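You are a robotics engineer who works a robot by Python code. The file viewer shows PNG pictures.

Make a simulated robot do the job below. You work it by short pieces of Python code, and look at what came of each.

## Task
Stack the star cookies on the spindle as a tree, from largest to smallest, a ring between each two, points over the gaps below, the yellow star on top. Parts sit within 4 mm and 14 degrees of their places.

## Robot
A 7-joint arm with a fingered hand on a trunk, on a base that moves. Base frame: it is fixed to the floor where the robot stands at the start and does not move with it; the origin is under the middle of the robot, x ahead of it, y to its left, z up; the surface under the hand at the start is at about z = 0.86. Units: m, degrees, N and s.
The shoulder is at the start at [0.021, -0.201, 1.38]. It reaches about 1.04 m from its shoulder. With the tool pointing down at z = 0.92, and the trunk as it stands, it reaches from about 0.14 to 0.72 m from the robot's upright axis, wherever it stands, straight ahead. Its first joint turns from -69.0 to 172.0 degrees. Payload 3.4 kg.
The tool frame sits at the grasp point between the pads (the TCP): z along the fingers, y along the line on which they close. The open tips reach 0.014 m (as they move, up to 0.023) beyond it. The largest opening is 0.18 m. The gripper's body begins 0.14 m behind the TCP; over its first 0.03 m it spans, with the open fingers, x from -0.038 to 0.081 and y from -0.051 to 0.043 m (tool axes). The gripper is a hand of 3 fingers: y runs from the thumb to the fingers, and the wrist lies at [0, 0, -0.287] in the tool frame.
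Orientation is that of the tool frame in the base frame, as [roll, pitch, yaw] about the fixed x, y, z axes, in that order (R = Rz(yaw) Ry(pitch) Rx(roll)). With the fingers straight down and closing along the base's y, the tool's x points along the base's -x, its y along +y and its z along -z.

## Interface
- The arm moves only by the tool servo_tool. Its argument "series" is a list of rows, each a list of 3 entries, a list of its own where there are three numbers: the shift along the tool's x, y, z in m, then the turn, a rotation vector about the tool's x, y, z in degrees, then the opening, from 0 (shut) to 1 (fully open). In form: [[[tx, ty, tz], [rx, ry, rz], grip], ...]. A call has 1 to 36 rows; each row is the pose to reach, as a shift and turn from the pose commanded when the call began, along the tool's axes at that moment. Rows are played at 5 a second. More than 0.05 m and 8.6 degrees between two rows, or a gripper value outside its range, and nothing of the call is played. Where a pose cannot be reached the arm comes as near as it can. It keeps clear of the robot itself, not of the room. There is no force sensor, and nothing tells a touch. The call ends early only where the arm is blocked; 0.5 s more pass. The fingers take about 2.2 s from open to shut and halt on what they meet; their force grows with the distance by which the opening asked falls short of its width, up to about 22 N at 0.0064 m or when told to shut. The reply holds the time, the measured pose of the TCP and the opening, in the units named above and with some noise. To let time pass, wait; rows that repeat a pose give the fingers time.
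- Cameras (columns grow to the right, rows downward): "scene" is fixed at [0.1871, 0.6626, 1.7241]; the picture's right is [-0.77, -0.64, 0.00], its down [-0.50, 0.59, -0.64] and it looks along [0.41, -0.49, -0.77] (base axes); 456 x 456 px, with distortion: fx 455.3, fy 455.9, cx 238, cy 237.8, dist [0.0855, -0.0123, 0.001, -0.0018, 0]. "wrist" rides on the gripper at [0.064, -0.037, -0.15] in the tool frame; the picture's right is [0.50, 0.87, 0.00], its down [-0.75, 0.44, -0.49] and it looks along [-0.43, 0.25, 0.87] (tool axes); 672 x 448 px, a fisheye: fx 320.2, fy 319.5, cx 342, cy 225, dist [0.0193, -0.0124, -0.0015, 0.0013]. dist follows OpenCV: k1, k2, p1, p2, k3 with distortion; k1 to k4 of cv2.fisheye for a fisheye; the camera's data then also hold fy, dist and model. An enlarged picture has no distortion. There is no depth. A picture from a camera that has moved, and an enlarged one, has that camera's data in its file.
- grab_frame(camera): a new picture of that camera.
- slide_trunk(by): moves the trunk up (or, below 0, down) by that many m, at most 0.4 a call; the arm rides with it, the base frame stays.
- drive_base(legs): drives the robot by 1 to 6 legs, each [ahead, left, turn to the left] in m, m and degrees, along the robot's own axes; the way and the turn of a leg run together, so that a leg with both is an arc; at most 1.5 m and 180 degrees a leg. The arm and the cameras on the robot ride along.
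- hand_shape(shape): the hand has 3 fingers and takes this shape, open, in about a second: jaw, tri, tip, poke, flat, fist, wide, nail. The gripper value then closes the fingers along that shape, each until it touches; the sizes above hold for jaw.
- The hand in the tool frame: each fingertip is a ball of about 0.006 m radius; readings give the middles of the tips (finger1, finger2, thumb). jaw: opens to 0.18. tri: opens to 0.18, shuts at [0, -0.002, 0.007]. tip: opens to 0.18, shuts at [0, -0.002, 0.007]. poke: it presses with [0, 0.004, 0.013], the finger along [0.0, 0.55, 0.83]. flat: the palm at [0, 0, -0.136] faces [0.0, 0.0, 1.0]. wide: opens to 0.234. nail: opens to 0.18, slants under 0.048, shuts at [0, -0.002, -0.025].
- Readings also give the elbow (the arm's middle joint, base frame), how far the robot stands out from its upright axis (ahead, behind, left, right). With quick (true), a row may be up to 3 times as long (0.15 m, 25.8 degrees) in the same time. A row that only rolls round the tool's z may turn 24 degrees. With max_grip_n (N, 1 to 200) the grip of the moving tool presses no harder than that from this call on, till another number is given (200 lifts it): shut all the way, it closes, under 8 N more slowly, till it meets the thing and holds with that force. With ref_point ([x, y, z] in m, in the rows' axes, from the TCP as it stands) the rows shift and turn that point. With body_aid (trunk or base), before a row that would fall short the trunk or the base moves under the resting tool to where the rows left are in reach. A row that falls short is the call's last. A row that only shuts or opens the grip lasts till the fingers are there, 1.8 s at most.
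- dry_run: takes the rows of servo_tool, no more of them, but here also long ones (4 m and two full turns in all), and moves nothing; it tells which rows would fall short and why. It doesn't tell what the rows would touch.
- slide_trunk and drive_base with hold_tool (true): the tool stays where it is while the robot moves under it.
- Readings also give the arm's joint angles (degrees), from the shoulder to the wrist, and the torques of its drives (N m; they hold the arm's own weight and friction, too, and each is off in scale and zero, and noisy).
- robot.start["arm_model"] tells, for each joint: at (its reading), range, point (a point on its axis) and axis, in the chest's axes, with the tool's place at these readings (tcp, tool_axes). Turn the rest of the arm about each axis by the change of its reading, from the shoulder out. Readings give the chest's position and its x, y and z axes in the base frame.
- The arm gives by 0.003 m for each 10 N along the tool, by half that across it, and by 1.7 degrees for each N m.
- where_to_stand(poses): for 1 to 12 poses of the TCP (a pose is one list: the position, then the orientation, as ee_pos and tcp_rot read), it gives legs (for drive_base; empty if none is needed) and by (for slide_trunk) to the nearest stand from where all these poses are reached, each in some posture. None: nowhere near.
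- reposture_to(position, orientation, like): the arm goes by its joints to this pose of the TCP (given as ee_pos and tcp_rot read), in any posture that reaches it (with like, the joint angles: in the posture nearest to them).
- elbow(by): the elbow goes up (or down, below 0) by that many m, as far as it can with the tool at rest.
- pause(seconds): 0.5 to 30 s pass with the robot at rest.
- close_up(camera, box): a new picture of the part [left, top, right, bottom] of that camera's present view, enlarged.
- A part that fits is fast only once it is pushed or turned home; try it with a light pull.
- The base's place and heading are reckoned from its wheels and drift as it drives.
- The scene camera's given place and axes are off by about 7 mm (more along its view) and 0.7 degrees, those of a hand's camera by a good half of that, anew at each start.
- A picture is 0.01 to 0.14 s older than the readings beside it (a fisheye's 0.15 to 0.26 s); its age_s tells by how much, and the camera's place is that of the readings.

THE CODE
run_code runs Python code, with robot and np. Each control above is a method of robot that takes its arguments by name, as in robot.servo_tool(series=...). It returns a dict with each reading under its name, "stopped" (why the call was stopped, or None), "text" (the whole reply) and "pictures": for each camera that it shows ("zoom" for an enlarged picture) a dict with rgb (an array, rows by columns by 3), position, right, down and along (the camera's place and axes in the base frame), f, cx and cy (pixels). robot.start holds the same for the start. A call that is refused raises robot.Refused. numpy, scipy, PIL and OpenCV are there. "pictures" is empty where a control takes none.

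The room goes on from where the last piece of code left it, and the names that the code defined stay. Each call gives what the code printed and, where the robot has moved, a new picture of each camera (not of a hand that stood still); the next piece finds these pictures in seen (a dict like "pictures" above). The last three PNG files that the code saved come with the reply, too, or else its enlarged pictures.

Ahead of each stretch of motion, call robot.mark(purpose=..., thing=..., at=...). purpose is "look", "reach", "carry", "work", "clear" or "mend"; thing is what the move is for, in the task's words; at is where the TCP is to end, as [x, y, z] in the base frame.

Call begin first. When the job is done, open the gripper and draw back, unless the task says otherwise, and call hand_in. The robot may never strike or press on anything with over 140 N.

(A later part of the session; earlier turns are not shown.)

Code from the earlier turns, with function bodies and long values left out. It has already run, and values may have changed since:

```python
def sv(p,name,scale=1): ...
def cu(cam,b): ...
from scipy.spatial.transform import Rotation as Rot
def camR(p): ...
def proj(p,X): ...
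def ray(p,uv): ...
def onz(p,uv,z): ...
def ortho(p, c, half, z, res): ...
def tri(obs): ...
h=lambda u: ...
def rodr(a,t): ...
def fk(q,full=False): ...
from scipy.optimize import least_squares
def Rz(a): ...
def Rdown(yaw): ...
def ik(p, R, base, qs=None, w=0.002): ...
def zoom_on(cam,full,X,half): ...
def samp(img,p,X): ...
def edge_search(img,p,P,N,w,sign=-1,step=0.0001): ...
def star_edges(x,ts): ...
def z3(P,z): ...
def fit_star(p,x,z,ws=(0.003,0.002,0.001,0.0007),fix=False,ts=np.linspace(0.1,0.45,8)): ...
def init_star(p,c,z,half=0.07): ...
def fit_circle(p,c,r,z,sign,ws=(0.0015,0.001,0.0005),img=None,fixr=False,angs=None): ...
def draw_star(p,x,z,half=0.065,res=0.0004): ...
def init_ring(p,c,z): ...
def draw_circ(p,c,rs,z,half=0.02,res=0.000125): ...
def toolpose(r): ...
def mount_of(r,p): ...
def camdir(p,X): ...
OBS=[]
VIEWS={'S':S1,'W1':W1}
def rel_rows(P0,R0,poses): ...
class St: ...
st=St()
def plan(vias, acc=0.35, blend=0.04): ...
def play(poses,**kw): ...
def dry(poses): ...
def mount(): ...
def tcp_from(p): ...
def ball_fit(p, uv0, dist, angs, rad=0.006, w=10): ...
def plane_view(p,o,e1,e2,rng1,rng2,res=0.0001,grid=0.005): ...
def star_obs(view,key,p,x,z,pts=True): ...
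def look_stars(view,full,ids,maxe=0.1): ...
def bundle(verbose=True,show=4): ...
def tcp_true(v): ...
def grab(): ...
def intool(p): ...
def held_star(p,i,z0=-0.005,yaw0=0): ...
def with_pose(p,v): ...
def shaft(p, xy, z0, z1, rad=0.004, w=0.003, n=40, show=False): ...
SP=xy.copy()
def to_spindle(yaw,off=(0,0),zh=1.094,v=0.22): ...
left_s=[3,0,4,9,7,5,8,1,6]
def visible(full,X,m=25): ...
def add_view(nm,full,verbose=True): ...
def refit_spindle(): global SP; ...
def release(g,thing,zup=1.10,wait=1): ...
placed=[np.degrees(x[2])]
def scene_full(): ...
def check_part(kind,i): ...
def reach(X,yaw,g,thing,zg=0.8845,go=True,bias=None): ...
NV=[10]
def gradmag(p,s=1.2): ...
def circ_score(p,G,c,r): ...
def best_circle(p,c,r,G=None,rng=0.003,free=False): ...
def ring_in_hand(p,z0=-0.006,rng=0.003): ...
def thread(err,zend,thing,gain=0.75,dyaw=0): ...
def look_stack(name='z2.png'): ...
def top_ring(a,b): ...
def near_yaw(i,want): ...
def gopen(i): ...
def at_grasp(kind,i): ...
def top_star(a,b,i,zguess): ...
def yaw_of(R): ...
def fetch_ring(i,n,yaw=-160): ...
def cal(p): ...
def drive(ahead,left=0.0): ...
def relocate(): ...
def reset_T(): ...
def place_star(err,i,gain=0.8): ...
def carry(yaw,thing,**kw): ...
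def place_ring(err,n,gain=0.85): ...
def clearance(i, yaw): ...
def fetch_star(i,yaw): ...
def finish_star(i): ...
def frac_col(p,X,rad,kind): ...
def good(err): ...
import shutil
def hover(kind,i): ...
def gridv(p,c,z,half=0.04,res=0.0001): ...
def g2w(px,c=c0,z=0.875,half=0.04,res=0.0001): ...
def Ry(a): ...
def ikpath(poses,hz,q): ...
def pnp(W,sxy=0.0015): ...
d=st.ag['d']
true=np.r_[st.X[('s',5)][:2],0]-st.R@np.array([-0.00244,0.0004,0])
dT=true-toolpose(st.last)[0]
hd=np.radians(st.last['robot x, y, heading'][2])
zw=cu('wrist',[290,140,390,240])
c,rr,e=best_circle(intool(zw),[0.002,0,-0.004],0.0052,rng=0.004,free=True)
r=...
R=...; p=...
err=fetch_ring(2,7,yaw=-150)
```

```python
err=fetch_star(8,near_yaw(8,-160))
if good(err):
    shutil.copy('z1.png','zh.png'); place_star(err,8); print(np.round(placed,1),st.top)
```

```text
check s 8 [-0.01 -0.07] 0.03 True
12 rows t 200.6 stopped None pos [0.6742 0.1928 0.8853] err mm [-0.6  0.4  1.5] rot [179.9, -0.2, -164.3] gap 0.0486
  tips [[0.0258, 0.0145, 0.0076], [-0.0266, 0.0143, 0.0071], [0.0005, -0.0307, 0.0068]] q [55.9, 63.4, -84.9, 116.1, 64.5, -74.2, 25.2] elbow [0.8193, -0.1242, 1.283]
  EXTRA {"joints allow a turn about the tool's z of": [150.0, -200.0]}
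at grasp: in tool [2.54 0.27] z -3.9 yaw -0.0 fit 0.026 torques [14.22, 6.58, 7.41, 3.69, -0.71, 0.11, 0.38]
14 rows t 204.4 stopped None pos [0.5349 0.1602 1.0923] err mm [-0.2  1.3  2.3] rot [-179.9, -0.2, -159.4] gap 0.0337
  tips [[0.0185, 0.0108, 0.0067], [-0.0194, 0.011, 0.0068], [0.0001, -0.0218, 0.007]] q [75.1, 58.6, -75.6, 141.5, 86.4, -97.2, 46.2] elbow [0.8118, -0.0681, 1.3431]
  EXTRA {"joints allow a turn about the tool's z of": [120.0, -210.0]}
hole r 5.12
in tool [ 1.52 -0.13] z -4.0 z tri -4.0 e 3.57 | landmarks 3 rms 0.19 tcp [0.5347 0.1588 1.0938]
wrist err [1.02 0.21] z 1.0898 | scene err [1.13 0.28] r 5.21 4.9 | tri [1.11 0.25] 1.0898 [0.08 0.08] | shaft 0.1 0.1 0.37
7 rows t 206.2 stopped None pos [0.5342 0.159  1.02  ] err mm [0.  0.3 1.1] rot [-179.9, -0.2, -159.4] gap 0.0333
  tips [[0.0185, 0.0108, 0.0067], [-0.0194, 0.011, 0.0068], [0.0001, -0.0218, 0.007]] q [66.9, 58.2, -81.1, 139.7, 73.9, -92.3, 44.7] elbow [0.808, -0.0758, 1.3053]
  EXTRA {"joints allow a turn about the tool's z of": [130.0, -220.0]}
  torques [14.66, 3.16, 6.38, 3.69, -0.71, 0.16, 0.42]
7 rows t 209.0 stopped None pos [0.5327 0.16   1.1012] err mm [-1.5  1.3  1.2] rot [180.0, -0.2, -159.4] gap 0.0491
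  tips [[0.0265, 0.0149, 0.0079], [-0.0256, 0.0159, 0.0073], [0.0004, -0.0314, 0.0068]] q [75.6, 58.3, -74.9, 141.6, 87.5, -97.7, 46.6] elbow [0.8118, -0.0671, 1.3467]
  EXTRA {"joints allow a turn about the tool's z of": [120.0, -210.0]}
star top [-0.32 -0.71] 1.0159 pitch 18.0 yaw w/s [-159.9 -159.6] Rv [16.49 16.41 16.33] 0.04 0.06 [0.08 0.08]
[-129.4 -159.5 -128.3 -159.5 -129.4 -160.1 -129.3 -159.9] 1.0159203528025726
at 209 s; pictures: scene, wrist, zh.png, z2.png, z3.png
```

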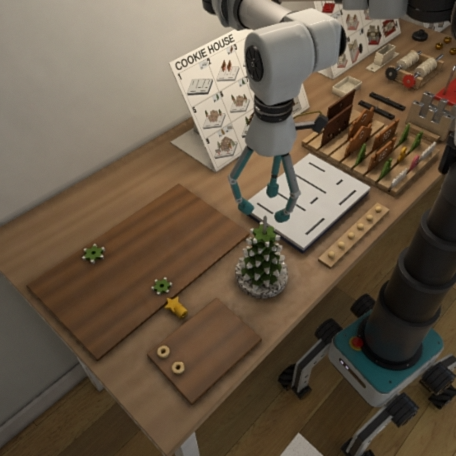

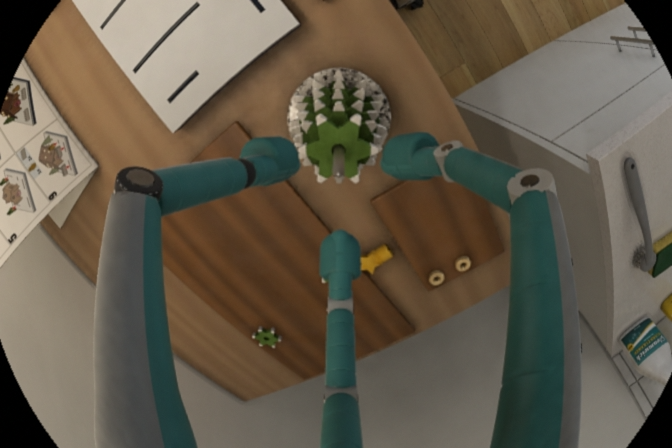

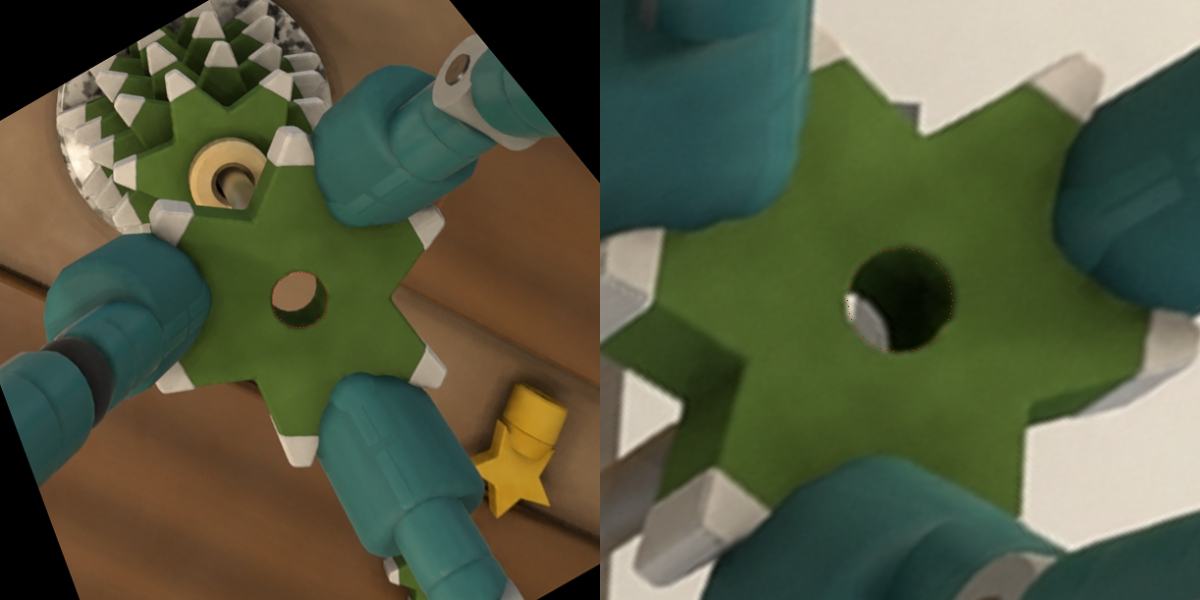

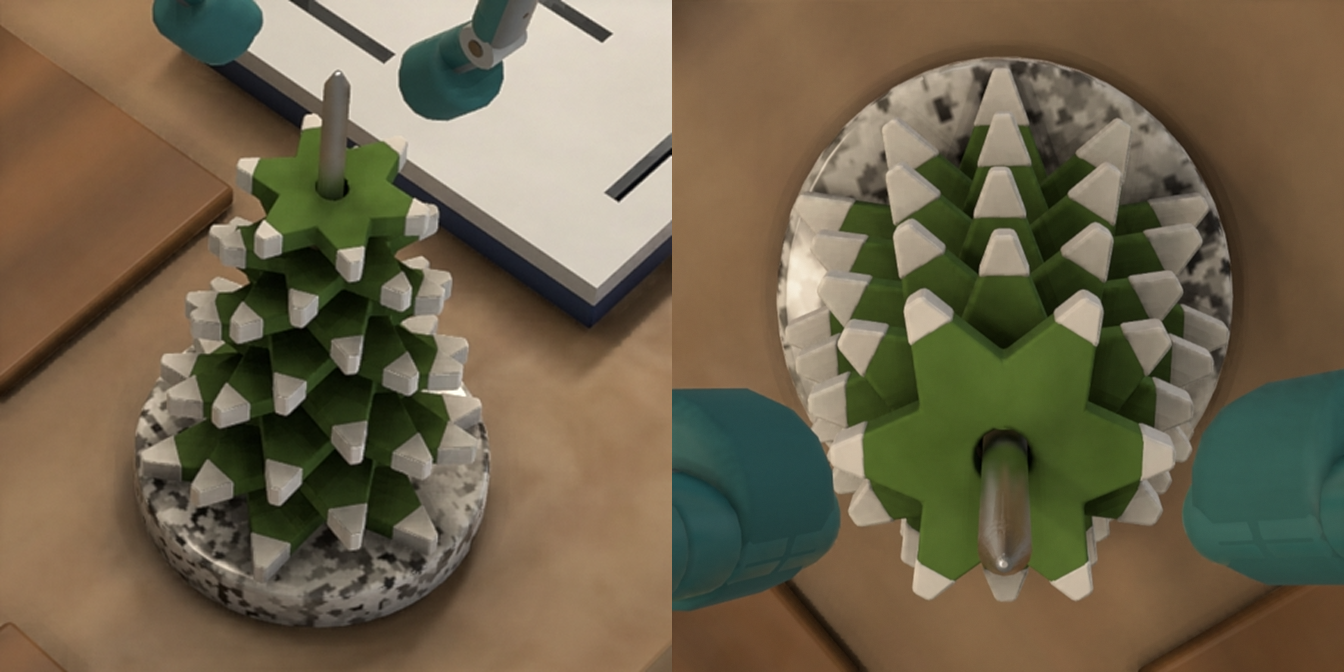

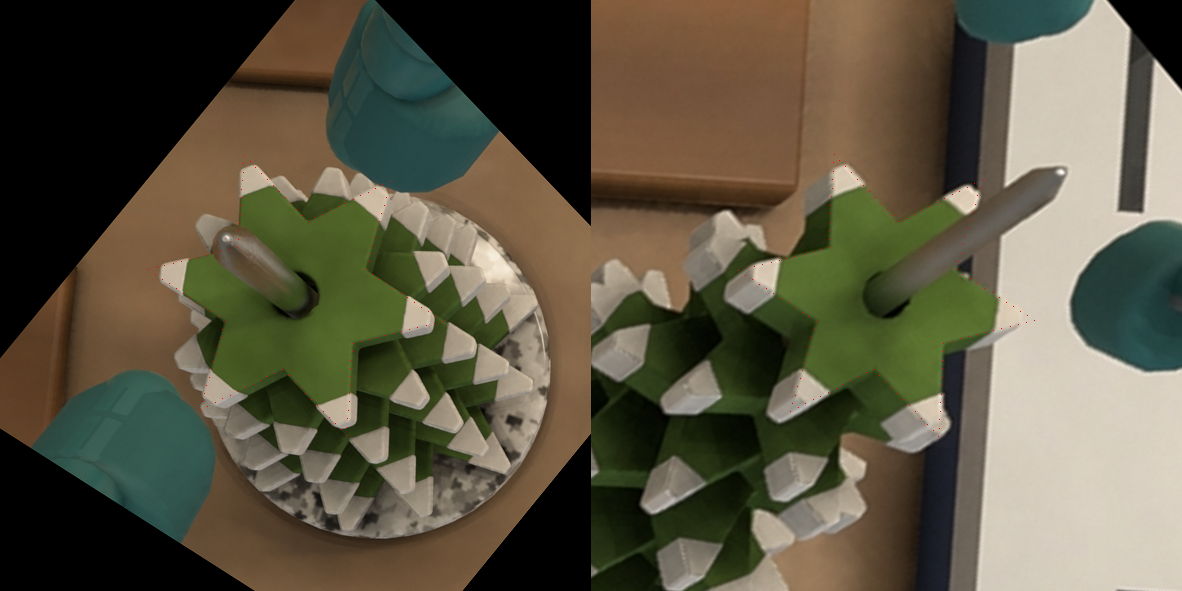

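```python
err=fetch_ring(1,8,yaw=-150)
if good(err):
    shutil.copy('z1.png','zh.png'); X=place_ring(err,8)
```

```text
check r 1 [ 0.03 -0.07] 0.013 True
14 rows t 212.2 stopped None pos [0.5212 0.4403 0.8842] err mm [-0.3 -0.8  0.4] rot [-179.6, -0.4, -150.0] gap 0.0357
  tips [[0.0213, 0.0115, 0.0062], [-0.0208, 0.0122, 0.0068], [-0.0002, -0.0246, 0.0072]] q [67.3, 20.2, -85.9, 70.2, 71.2, -79.5, 6.1] elbow [0.6434, 0.0994, 1.2507]
  EXTRA {"joints allow a turn about the tool's z of": [210.0, -180.0]}
at grasp: in tool [-0.05 -0.1 ] z -7.3 yaw 0 fit 5.471 torques [24.07, -0.73, 6.54, 2.8, -0.63, 0.17, 0.37]
17 rows t 216.6 stopped None pos [0.5342 0.1596 1.0916] err mm [0.1 0.2 1.6] rot [179.9, -0.5, -145.2] gap 0.0191
  tips [[0.0126, 0.0093, 0.0073], [-0.0146, 0.008, 0.0066], [0.0001, -0.0142, 0.0071]] q [74.3, 58.3, -75.4, 141.3, 85.9, -97.0, 32.0] elbow [0.8175, -0.0714, 1.3396]
  EXTRA {"joints allow a turn about the tool's z of": [140.0, -200.0]}
in tool [ 1.11 -1.8 ] z -5.2 z tri -4.5 e 3.95 | landmarks 3 rms 0.44 tcp [0.5322 0.1591 1.0919]
wrist err [-1.93  1.67] z 1.0867 | scene err [-1.48  0.98] r 4.76 5.3 | tri [-1.92  1.46] 1.0873 [0.14 0.14] | shaft 0.05 0.15 0.69
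7 rows t 218.5 stopped None pos [0.5355 0.1582 1.0317] err mm [-0.3  0.1  2.3] rot [-180.0, -0.2, -145.2] gap 0.0189
  tips [[0.0135, 0.0084, 0.0068], [-0.0146, 0.0068, 0.0073], [0.0001, -0.0142, 0.0071]] q [67.5, 58.6, -80.0, 140.2, 75.3, -93.0, 30.4] elbow [0.8127, -0.0812, 1.3123]
  EXTRA {"joints allow a turn about the tool's z of": [140.0, -200.0]}
  torques [14.4, 3.93, 6.85, 2.29, -0.76, -0.32, 0.35]
7 rows t 221.3 stopped None pos [0.5362 0.1574 1.1019] err mm [ 0.4 -0.7  1.9] rot [-180.0, -0.1, -145.2] gap 0.0335
  tips [[0.0196, 0.0121, 0.0078], [-0.0201, 0.012, 0.0082], [0.0003, -0.0241, 0.0057]] q [75.7, 58.8, -74.8, 141.7, 87.6, -97.7, 32.1] elbow [0.8158, -0.0722, 1.3463]
  EXTRA {"joints allow a turn about the tool's z of": [140.0, -200.0]}
ring wall top [0.92 0.36] 1.0233 over star top 7.4 [0.02 0.02]
at 221 s; pictures: scene, wrist, zh.png, z1.png, z2.png
```

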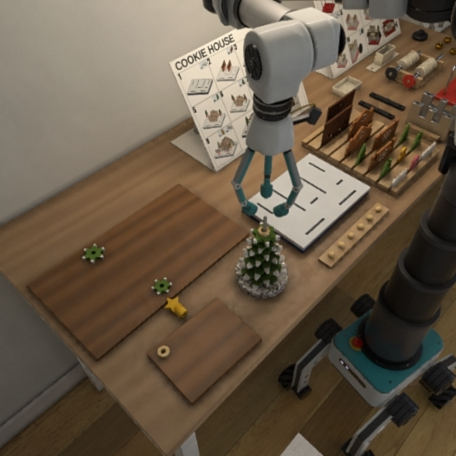

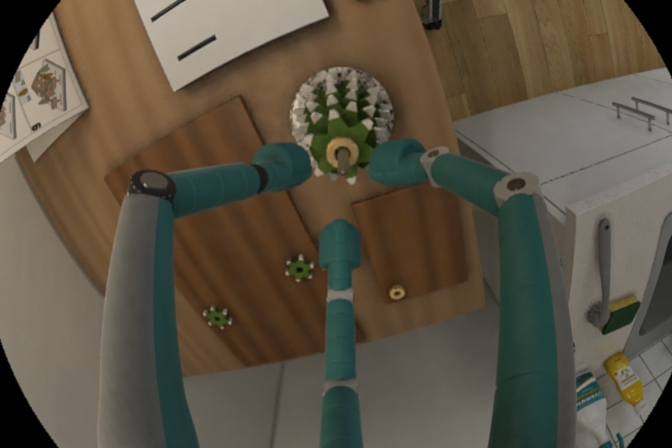

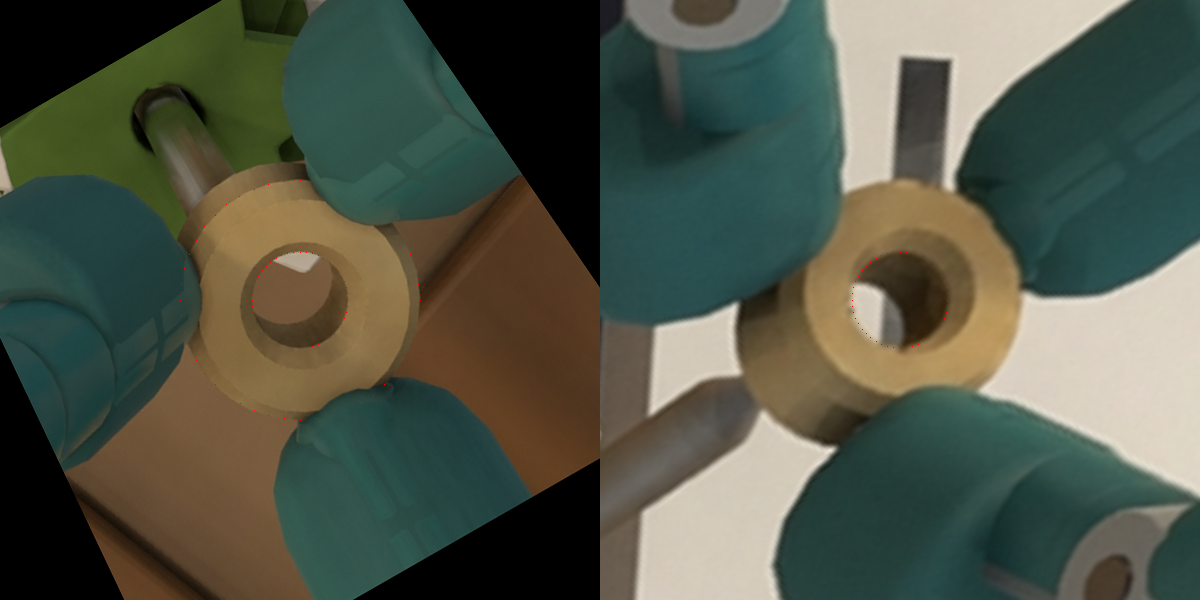

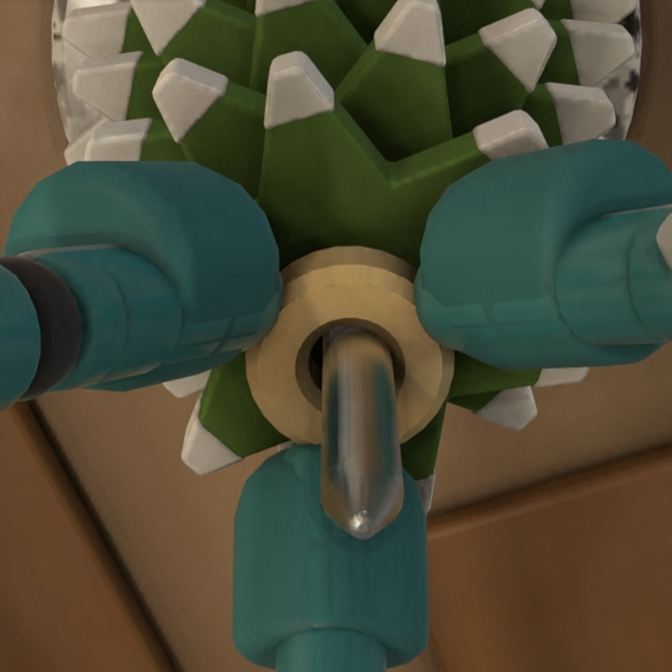

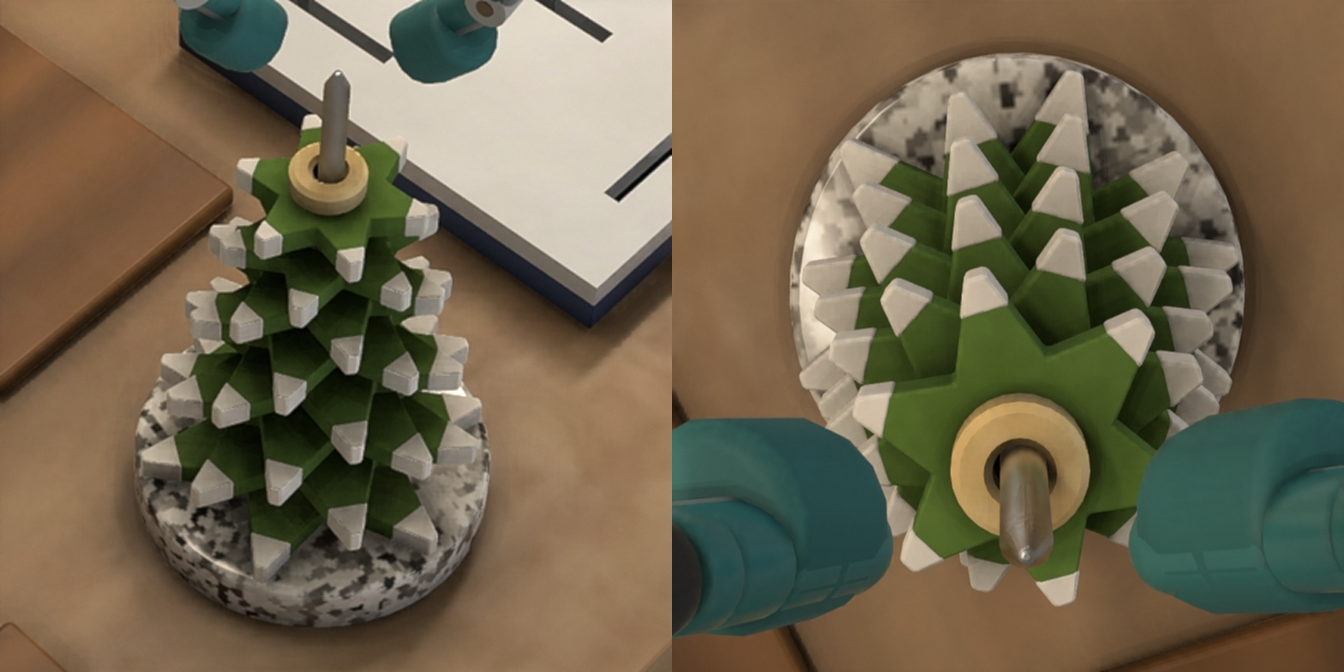

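```python
err=fetch_star(1,near_yaw(1,-150))
if good(err):
    shutil.copy('z1.png','zh.png'); place_star(err,1); print(np.round(placed,1),st.top)
```

```text
check s 1 [-0.03 -0.06] 0.038 True
16 rows t 225.0 stopped None pos [0.8694 0.3642 0.8852] err mm [0.  0.5 1.4] rot [-180.0, 0.0, -165.6] gap 0.0436
  tips [[0.0255, 0.0156, 0.0084], [-0.0255, 0.0143, 0.0078], [-0.0004, -0.0285, 0.0078]] q [66.9, 38.1, -79.5, 48.5, 78.8, -74.9, -19.0] elbow [0.7365, 0.0301, 1.2742]
  EXTRA {"joints allow a turn about the tool's z of": [190.0, -150.0]}
at grasp: in tool [2.46 1.26] z -4.8 yaw -0.2 fit 0.03 torques [22.49, 4.21, 4.75, 2.11, -0.63, -0.18, 0.38]
19 rows t 229.5 stopped None pos [0.5349 0.1615 1.0899] err mm [ 0.4  1.7 -0.1] rot [-180.0, -0.5, -129.5] gap 0.0287
  tips [[0.0179, 0.0111, 0.0077], [-0.0165, 0.0108, 0.0079], [0.0, -0.0192, 0.0069]] q [73.0, 58.2, -75.8, 140.9, 84.3, -96.8, 15.8] elbow [0.8139, -0.0698, 1.3453]
  EXTRA {"joints allow a turn about the tool's z of": [150.0, -180.0]}
hole r 5.1
in tool [ 1.5  -1.34] z -4.0 z tri -3.1 e 3.57 | landmarks 1 rms 0.2 tcp [0.533  0.1609 1.0906]
wrist err [-1.23  2.3 ] z 1.0866 | scene err [-0.29  1.5 ] r 5.19 5.7 | tri [-1.    2.09] 1.0874 [0.3 0.3] | shaft 0.05 0.3 0.26
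6 rows t 231.2 stopped None pos [0.5354 0.1595 1.0386] err mm [0.1 1.4 2.6] rot [-179.9, -0.5, -129.5] gap 0.0277
  tips [[0.0184, 0.0098, 0.0067], [-0.0165, 0.0108, 0.0079], [0.0, -0.0192, 0.0069]] q [67.1, 58.3, -79.7, 139.7, 75.4, -93.1, 14.5] elbow [0.8118, -0.0802, 1.3202]
  EXTRA {"joints allow a turn about the tool's z of": [160.0, -180.0]}
  torques [14.59, 2.42, 6.43, 3.12, -0.71, 0.05, 0.35]
6 rows t 233.7 stopped None pos [0.5349 0.1587 1.1002] err mm [-0.4  0.6  0.2] rot [-180.0, -0.5, -129.5] gap 0.0452
  tips [[0.025, 0.0149, 0.0065], [-0.0243, 0.0151, 0.0069], [0.0004, -0.0294, 0.0066]] q [73.3, 58.4, -73.9, 141.3, 86.1, -97.9, 15.9] elbow [0.8166, -0.0703, 1.3446]
  EXTRA {"joints allow a turn about the tool's z of": [150.0, -180.0]}
star top [-0.17 -0.46] 1.0337 pitch 17.8 yaw w/s [-129.2 -129.1] Rv [14.61 14.49 14.55] 0.03 0.03 [0.33 0.33]
[-129.4 -159.5 -128.3 -159.5 -129.4 -160.1 -129.3 -159.9 -129.2] 1.0338251635521287
at 234 s; pictures: scene, wrist, zh.png, z2.png, z3.png
```

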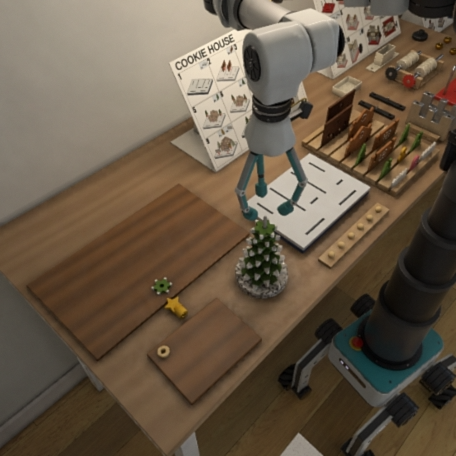

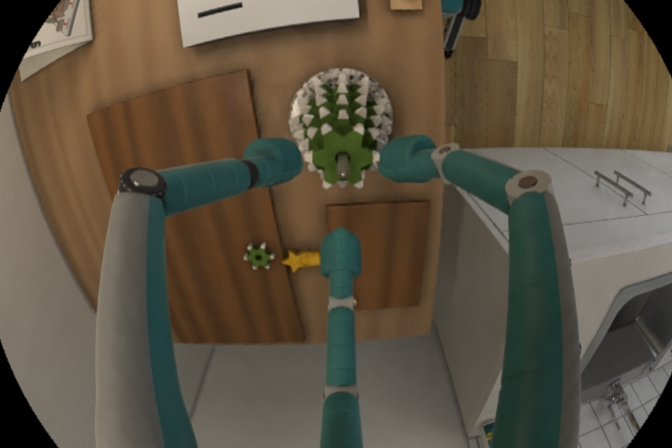

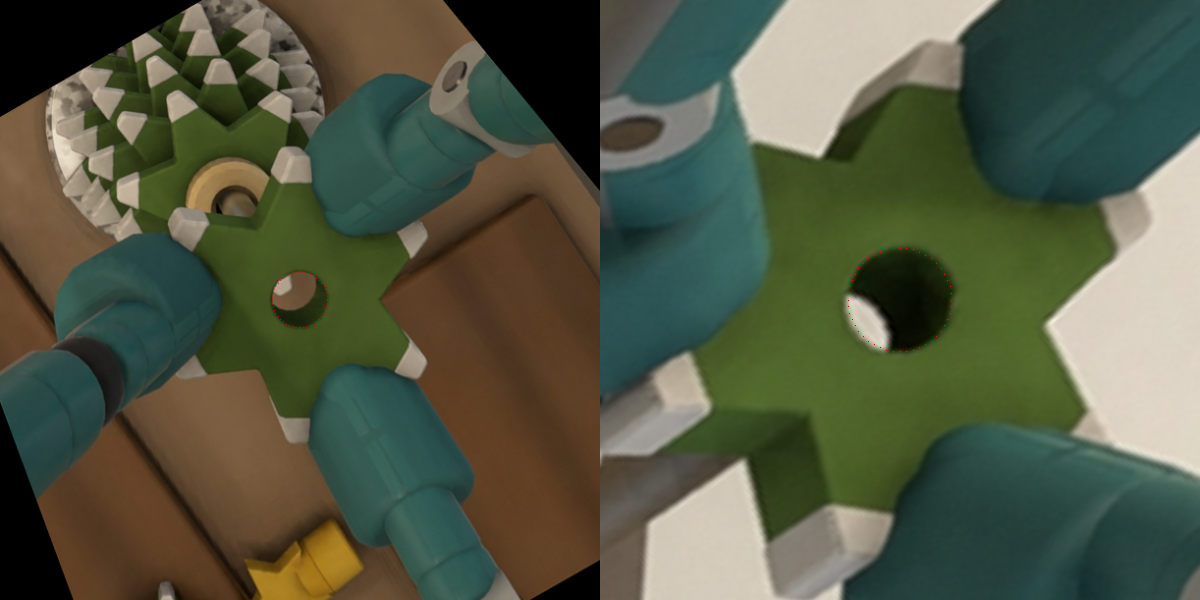

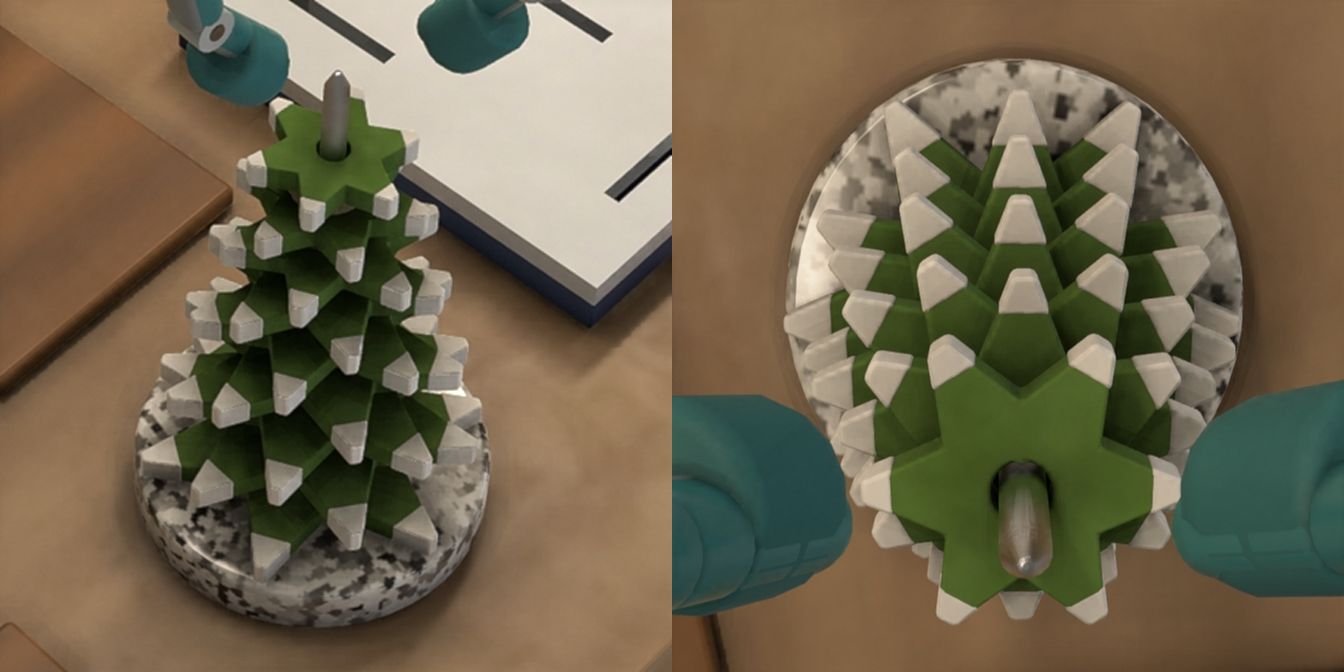

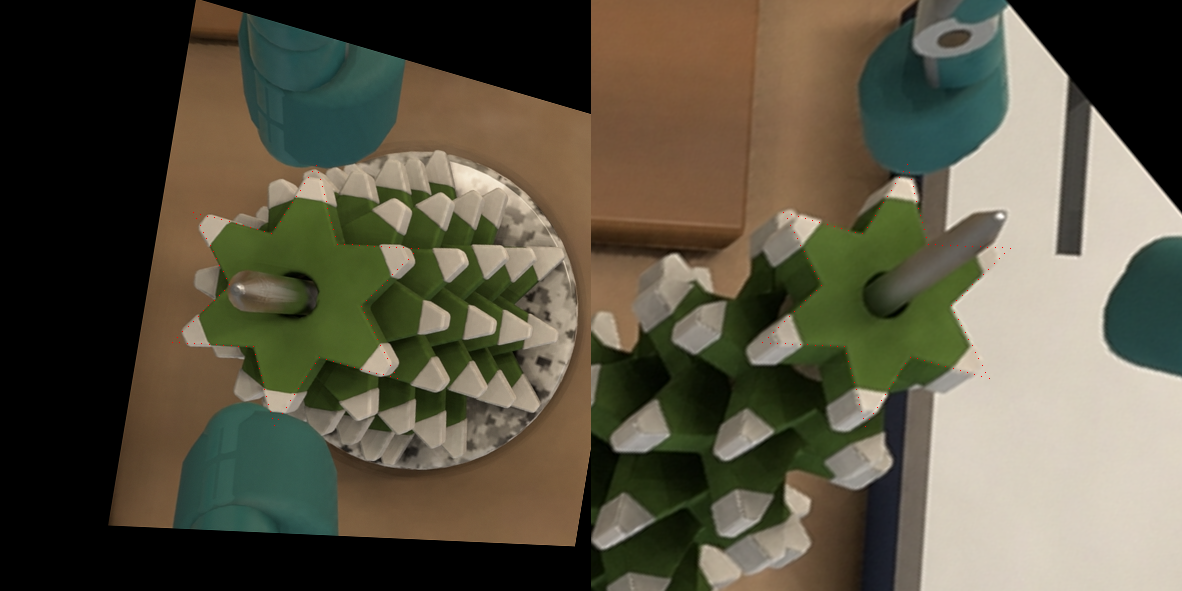

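```python
err=fetch_ring(0,9,yaw=-140)
if good(err):
    shutil.copy('z1.png','zh.png'); X=place_ring(err,9)
```

```text
check r 0 [-0.08 -0.16] 0.011 True
14 rows t 237.0 stopped None pos [0.5668 0.4353 0.8855] err mm [-0.3 -0.9  1.7] rot [-179.9, -0.4, -140.0] gap 0.0365
  tips [[0.02, 0.0125, 0.0069], [-0.0217, 0.0118, 0.0068], [-0.0004, -0.0255, 0.0069]] q [65.7, 23.2, -84.0, 68.7, 70.5, -78.6, -8.7] elbow [0.6588, 0.0908, 1.2585]
  EXTRA {"joints allow a turn about the tool's z of": [220.0, -160.0]}
at grasp: in tool [1.1  0.68] z -7.4 yaw 0 fit 5.044 torques [23.6, 1.11, 6.76, 3.31, -0.61, 0.0, 0.34]
17 rows t 241.1 stopped None pos [0.5346 0.1586 1.0914] err mm [ 0.5 -0.8  1.4] rot [-179.7, -0.5, -144.8] gap 0.0204
  tips [[0.0126, 0.0082, 0.007], [-0.0143, 0.0083, 0.0073], [-0.0001, -0.0148, 0.0074]] q [71.3, 57.9, -73.6, 141.2, 84.5, -98.1, 31.4] elbow [0.8117, -0.068, 1.3341]
  EXTRA {"joints allow a turn about the tool's z of": [140.0, -200.0]}
in tool [ 0.35 -1.7 ] z -4.9 z tri -3.8 e 3.92 | landmarks 1 rms 0.17 tcp [0.533  0.1595 1.0914]
wrist err [-0.45  2.42] z 1.0865 | scene err [-0.09  1.11] r 4.75 5.3 | tri [-0.66  1.98] 1.0876 [0.01 0.01] | shaft 0.1 0.05 0.72
6 rows t 242.9 stopped None pos [0.5356 0.1581 1.0497] err mm [0.9 0.4 2.4] rot [-179.7, -0.5, -144.8] gap 0.0204
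  tips [[0.0126, 0.0082, 0.007], [-0.0143, 0.0083, 0.0073], [-0.0001, -0.0148, 0.0074]] q [66.6, 58.1, -77.6, 140.2, 76.7, -94.6, 30.1] elbow [0.8129, -0.0779, 1.3166]
  EXTRA {"joints allow a turn about the tool's z of": [140.0, -200.0]}
  torques [14.82, 3.12, 7.41, 2.41, -0.81, 0.04, 0.27]
6 rows t 245.5 stopped None pos [0.5345 0.1581 1.1026] err mm [-0.2  0.4  2.6] rot [-179.8, -0.4, -144.8] gap 0.0351
  tips [[0.0198, 0.0118, 0.0071], [-0.02, 0.011, 0.0066], [-0.0004, -0.0231, 0.0074]] q [71.9, 58.2, -72.7, 141.5, 85.8, -98.7, 31.4] elbow [0.8098, -0.0712, 1.3428]
  EXTRA {"joints allow a turn about the tool's z of": [140.0, -200.0]}
ring wall top [0.15 0.06] 1.0408 over star top 6.9 [0.53 0.53]
at 246 s; pictures: scene, wrist, zh.png, z1.png, z2.png
```

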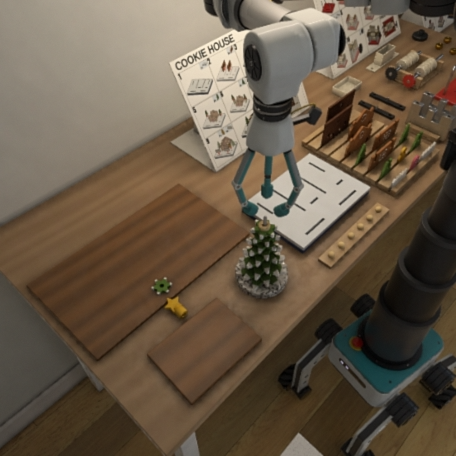

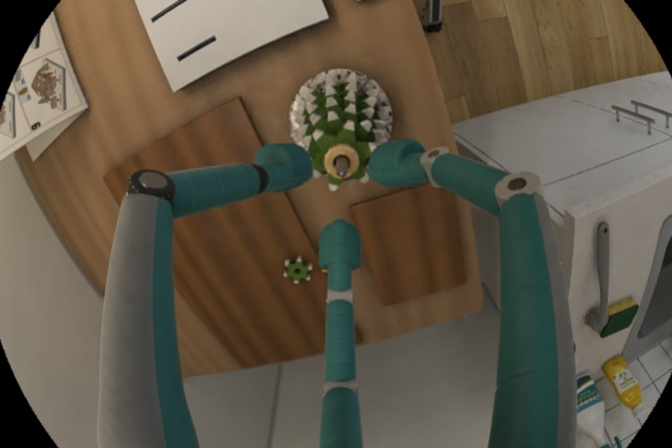

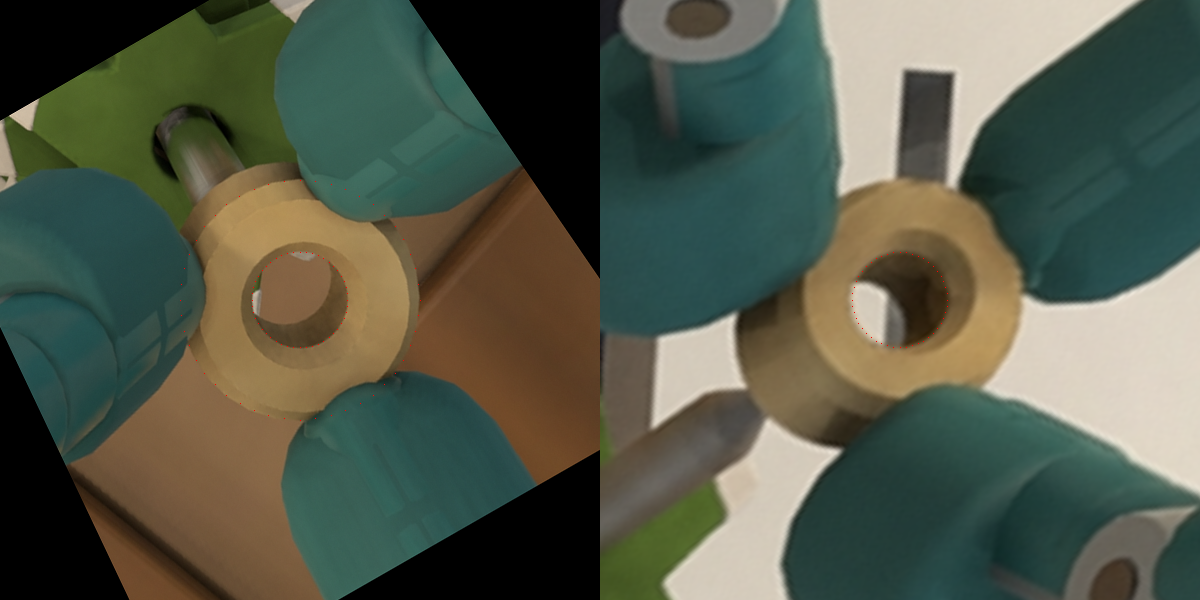

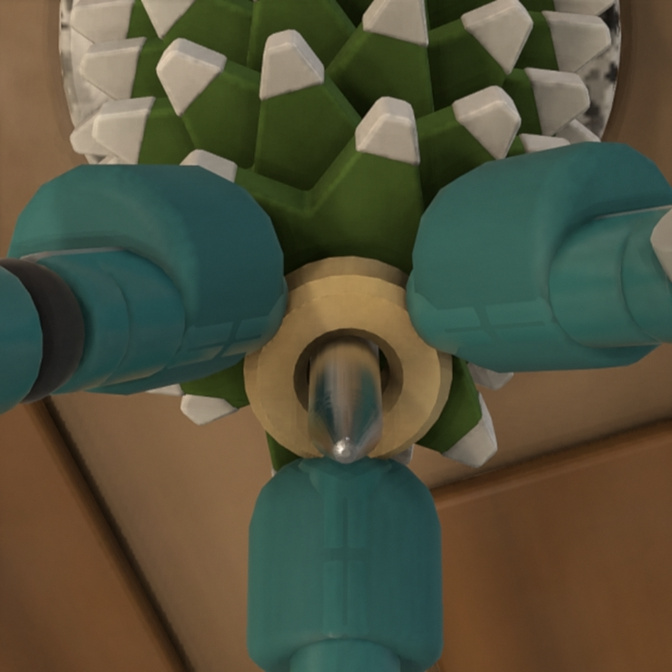

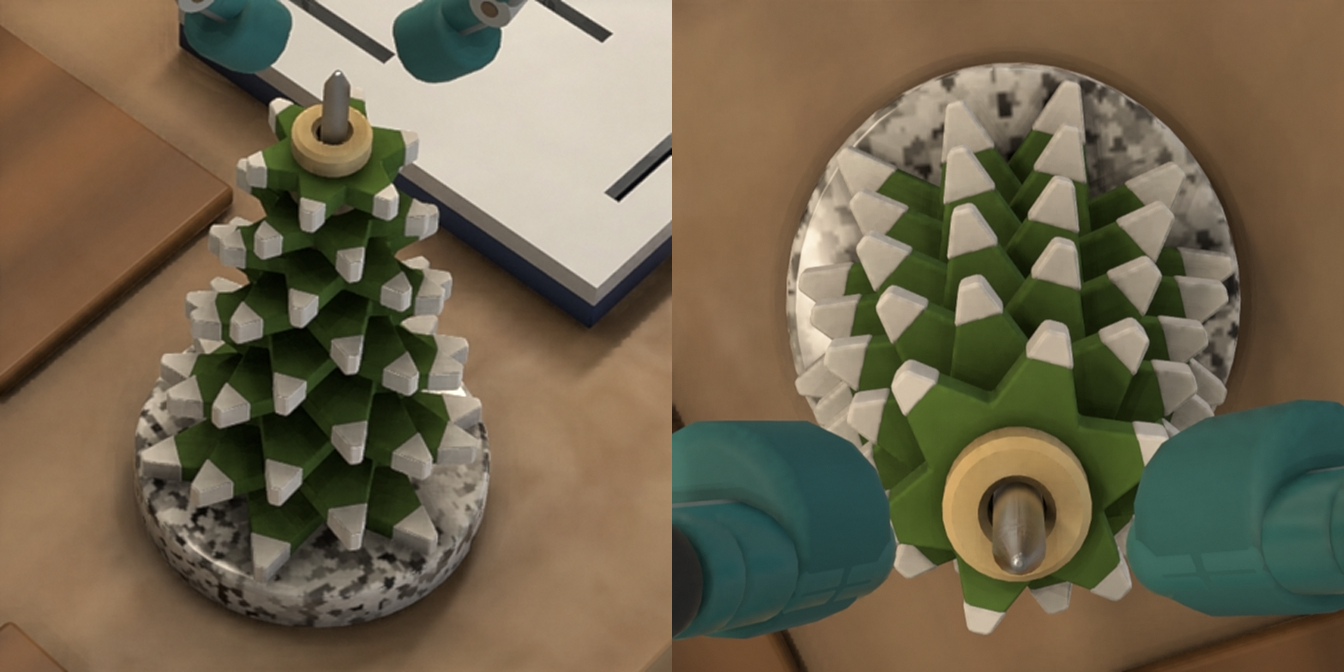

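```python
i=6
if check_part('s',i):
    r=reach(st.X[('s',i)],near_yaw(i,-125),gopen(i),'tenth star cookie',zg=0.8838)
    print(at_grasp('s',i)); WY=grab(); uv=proj(cal(WY),np.array([0.622,0.344,0.875])); print(uv)
    ZY=cu('wrist',[int(uv[0]-75),int(uv[1]-75),int(uv[0]+75),int(uv[1]+75)]); sv(ZY,'z2.png',1.3)
```

```text
check s 6 [-0.06  0.01] 0.056 True
13 rows t 248.5 stopped None pos [0.6778 0.3294 0.8854] err mm [-2.8 -0.1  1.6] rot [-179.8, -0.1, -125.5] gap 0.043
  tips [[0.0241, 0.0139, 0.0073], [-0.024, 0.0131, 0.0075], [0.0, -0.0268, 0.0072]] q [61.3, 45.1, -82.3, 89.4, 69.5, -77.4, -24.1] elbow [0.766, -0.0184, 1.2659]
  EXTRA {"joints allow a turn about the tool's z of": [270.0, -150.0]}
at grasp: in tool [2.36 1.42] z -6.1 yaw -0.1 fit 0.029 torques [19.43, 3.45, 7.63, 2.64, -0.66, 0.12, 0.39]
{'d': array([ 0.00094558, -0.00112344]), 'z': np.float64(-0.006135672638807654), 'yaw': np.float64(-0.14777282936019548), 'e': 0.029418056996634544}
[441.47445285 207.93753837]
at 249 s; pictures: scene, wrist, z1.png, z2.png
```

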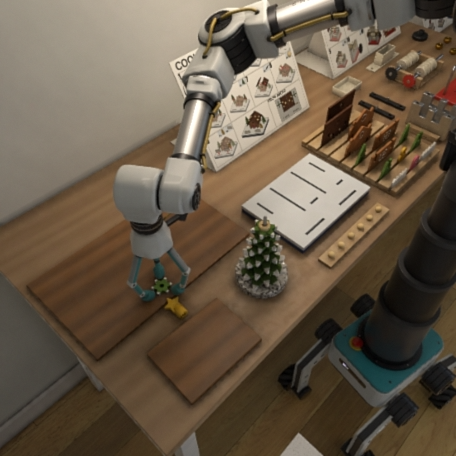

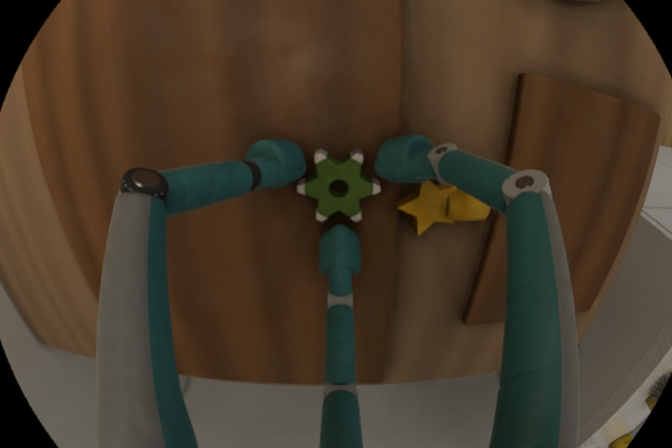

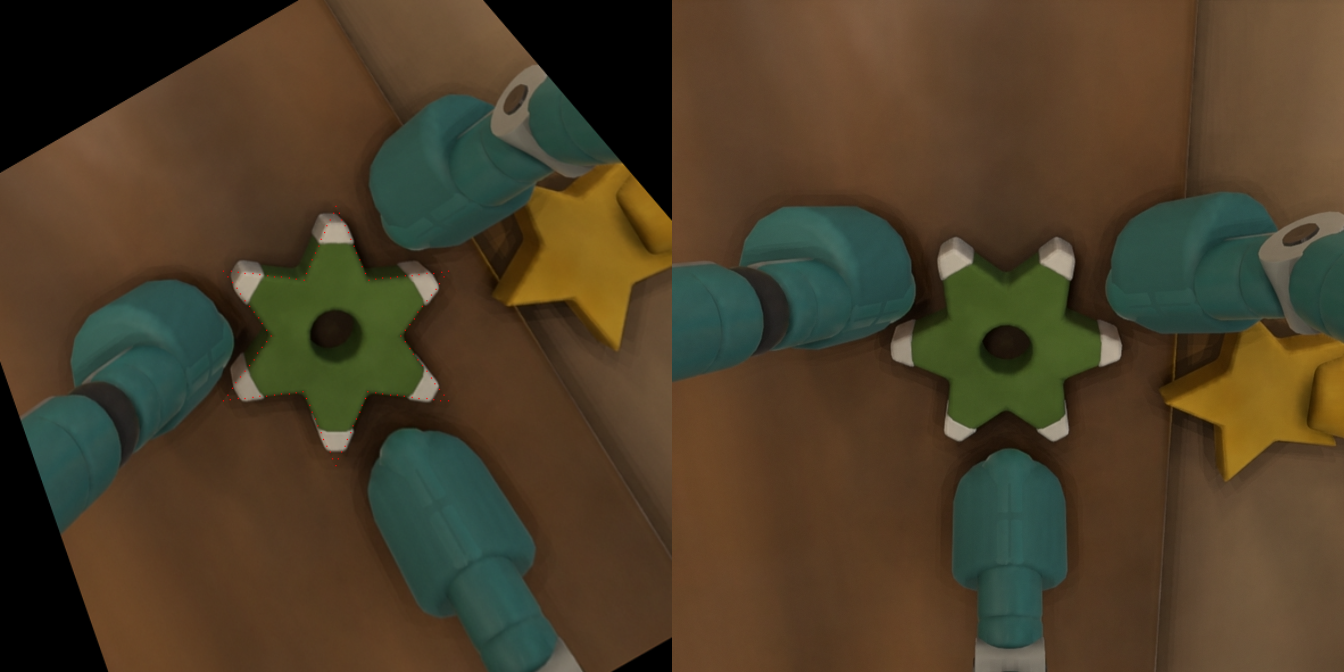

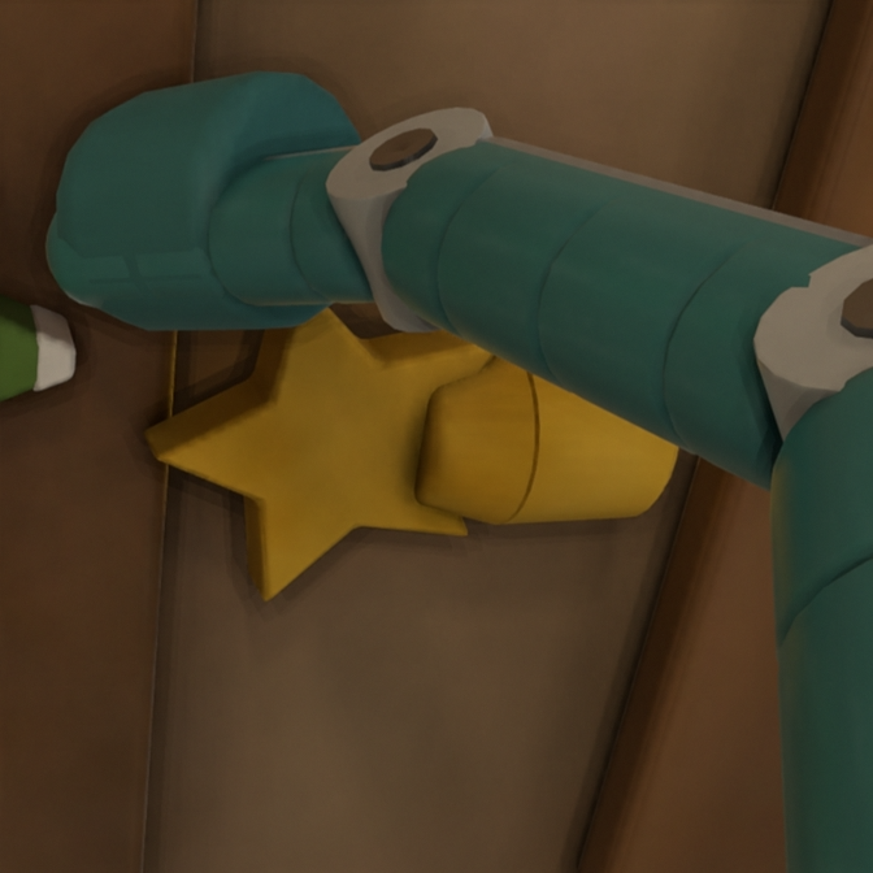

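```python
left_s.remove(6); d=st.ag['d']
r=carry(placed[0]-30,'tenth star cookie',dz=-0.0012,dxy=d*0.6,off=(0.0005,-0.0005)); err=hover('s',6)
if good(err):
    shutil.copy('z1.png','zh.png'); place_star(err,6); print(np.round(placed,1),st.top)
```

```text
16 rows t 252.8 stopped None pos [0.5349 0.1573 1.0925] err mm [ 0.3 -1.1  2.5] rot [-179.8, -0.5, -159.1] gap 0.0267
  tips [[0.016, 0.0105, 0.0059], [-0.0157, 0.0093, 0.0063], [-0.0008, -0.0171, 0.0074]] q [72.2, 58.6, -73.7, 141.5, 85.3, -97.8, 45.5] elbow [0.8145, -0.0728, 1.3367]
  EXTRA {"joints allow a turn about the tool's z of": [120.0, -210.0]}
hole r 5.18
in tool [ 1.54 -0.69] z -4.0 z tri -2.7 e 2.86 | landmarks 0 rms 0.0 tcp [0.534  0.1569 1.0927]
wrist err [ 0.15 -1.22] z 1.0887 | scene err [ 1.87 -2.46] r 5.28 4.5 | tri [ 0.49 -1.43] 1.09 [0.68 0.68] | shaft 0.15 3.0 0.21
5 rows t 254.3 stopped None pos [0.5338 0.1593 1.0551] err mm [-0.4 -0.3  1.6] rot [-179.8, -0.4, -159.4] gap 0.0266
  tips [[0.0169, 0.0094, 0.0061], [-0.016, 0.0084, 0.0068], [0.0, -0.0184, 0.0066]] q [68.0, 58.1, -76.7, 140.6, 78.6, -95.4, 45.1] elbow [0.8104, -0.0749, 1.3171]
  EXTRA {"joints allow a turn about the tool's z of": [130.0, -210.0]}
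  torques [14.19, 2.67, 7.22, 2.45, -0.65, 0.05, 0.45]
6 rows t 256.9 stopped None pos [0.5349 0.1591 1.1014] err mm [ 0.7 -0.5  1.4] rot [-179.9, -0.3, -159.5] gap 0.0427
  tips [[0.0223, 0.0126, 0.0071], [-0.0231, 0.0129, 0.0077], [0.0004, -0.0266, 0.0076]] q [72.6, 58.1, -72.5, 141.5, 86.4, -98.8, 46.2] elbow [0.8122, -0.0703, 1.3377]
  EXTRA {"joints allow a turn about the tool's z of": [120.0, -210.0]}
star top [-1.17 -0.26] 1.0513 pitch 17.4 yaw w/s [-159.  -158.8] Rv [12.56 12.52 12.57] 0.06 0.09 [0.45 0.45]
[-129.4 -159.5 -128.3 -159.5 -129.4 -160.1 -129.3 -159.9 -129.2 -159. ] 1.0515492686034085
at 257 s; pictures: scene, wrist, zh.png, z2.png, z3.png
```

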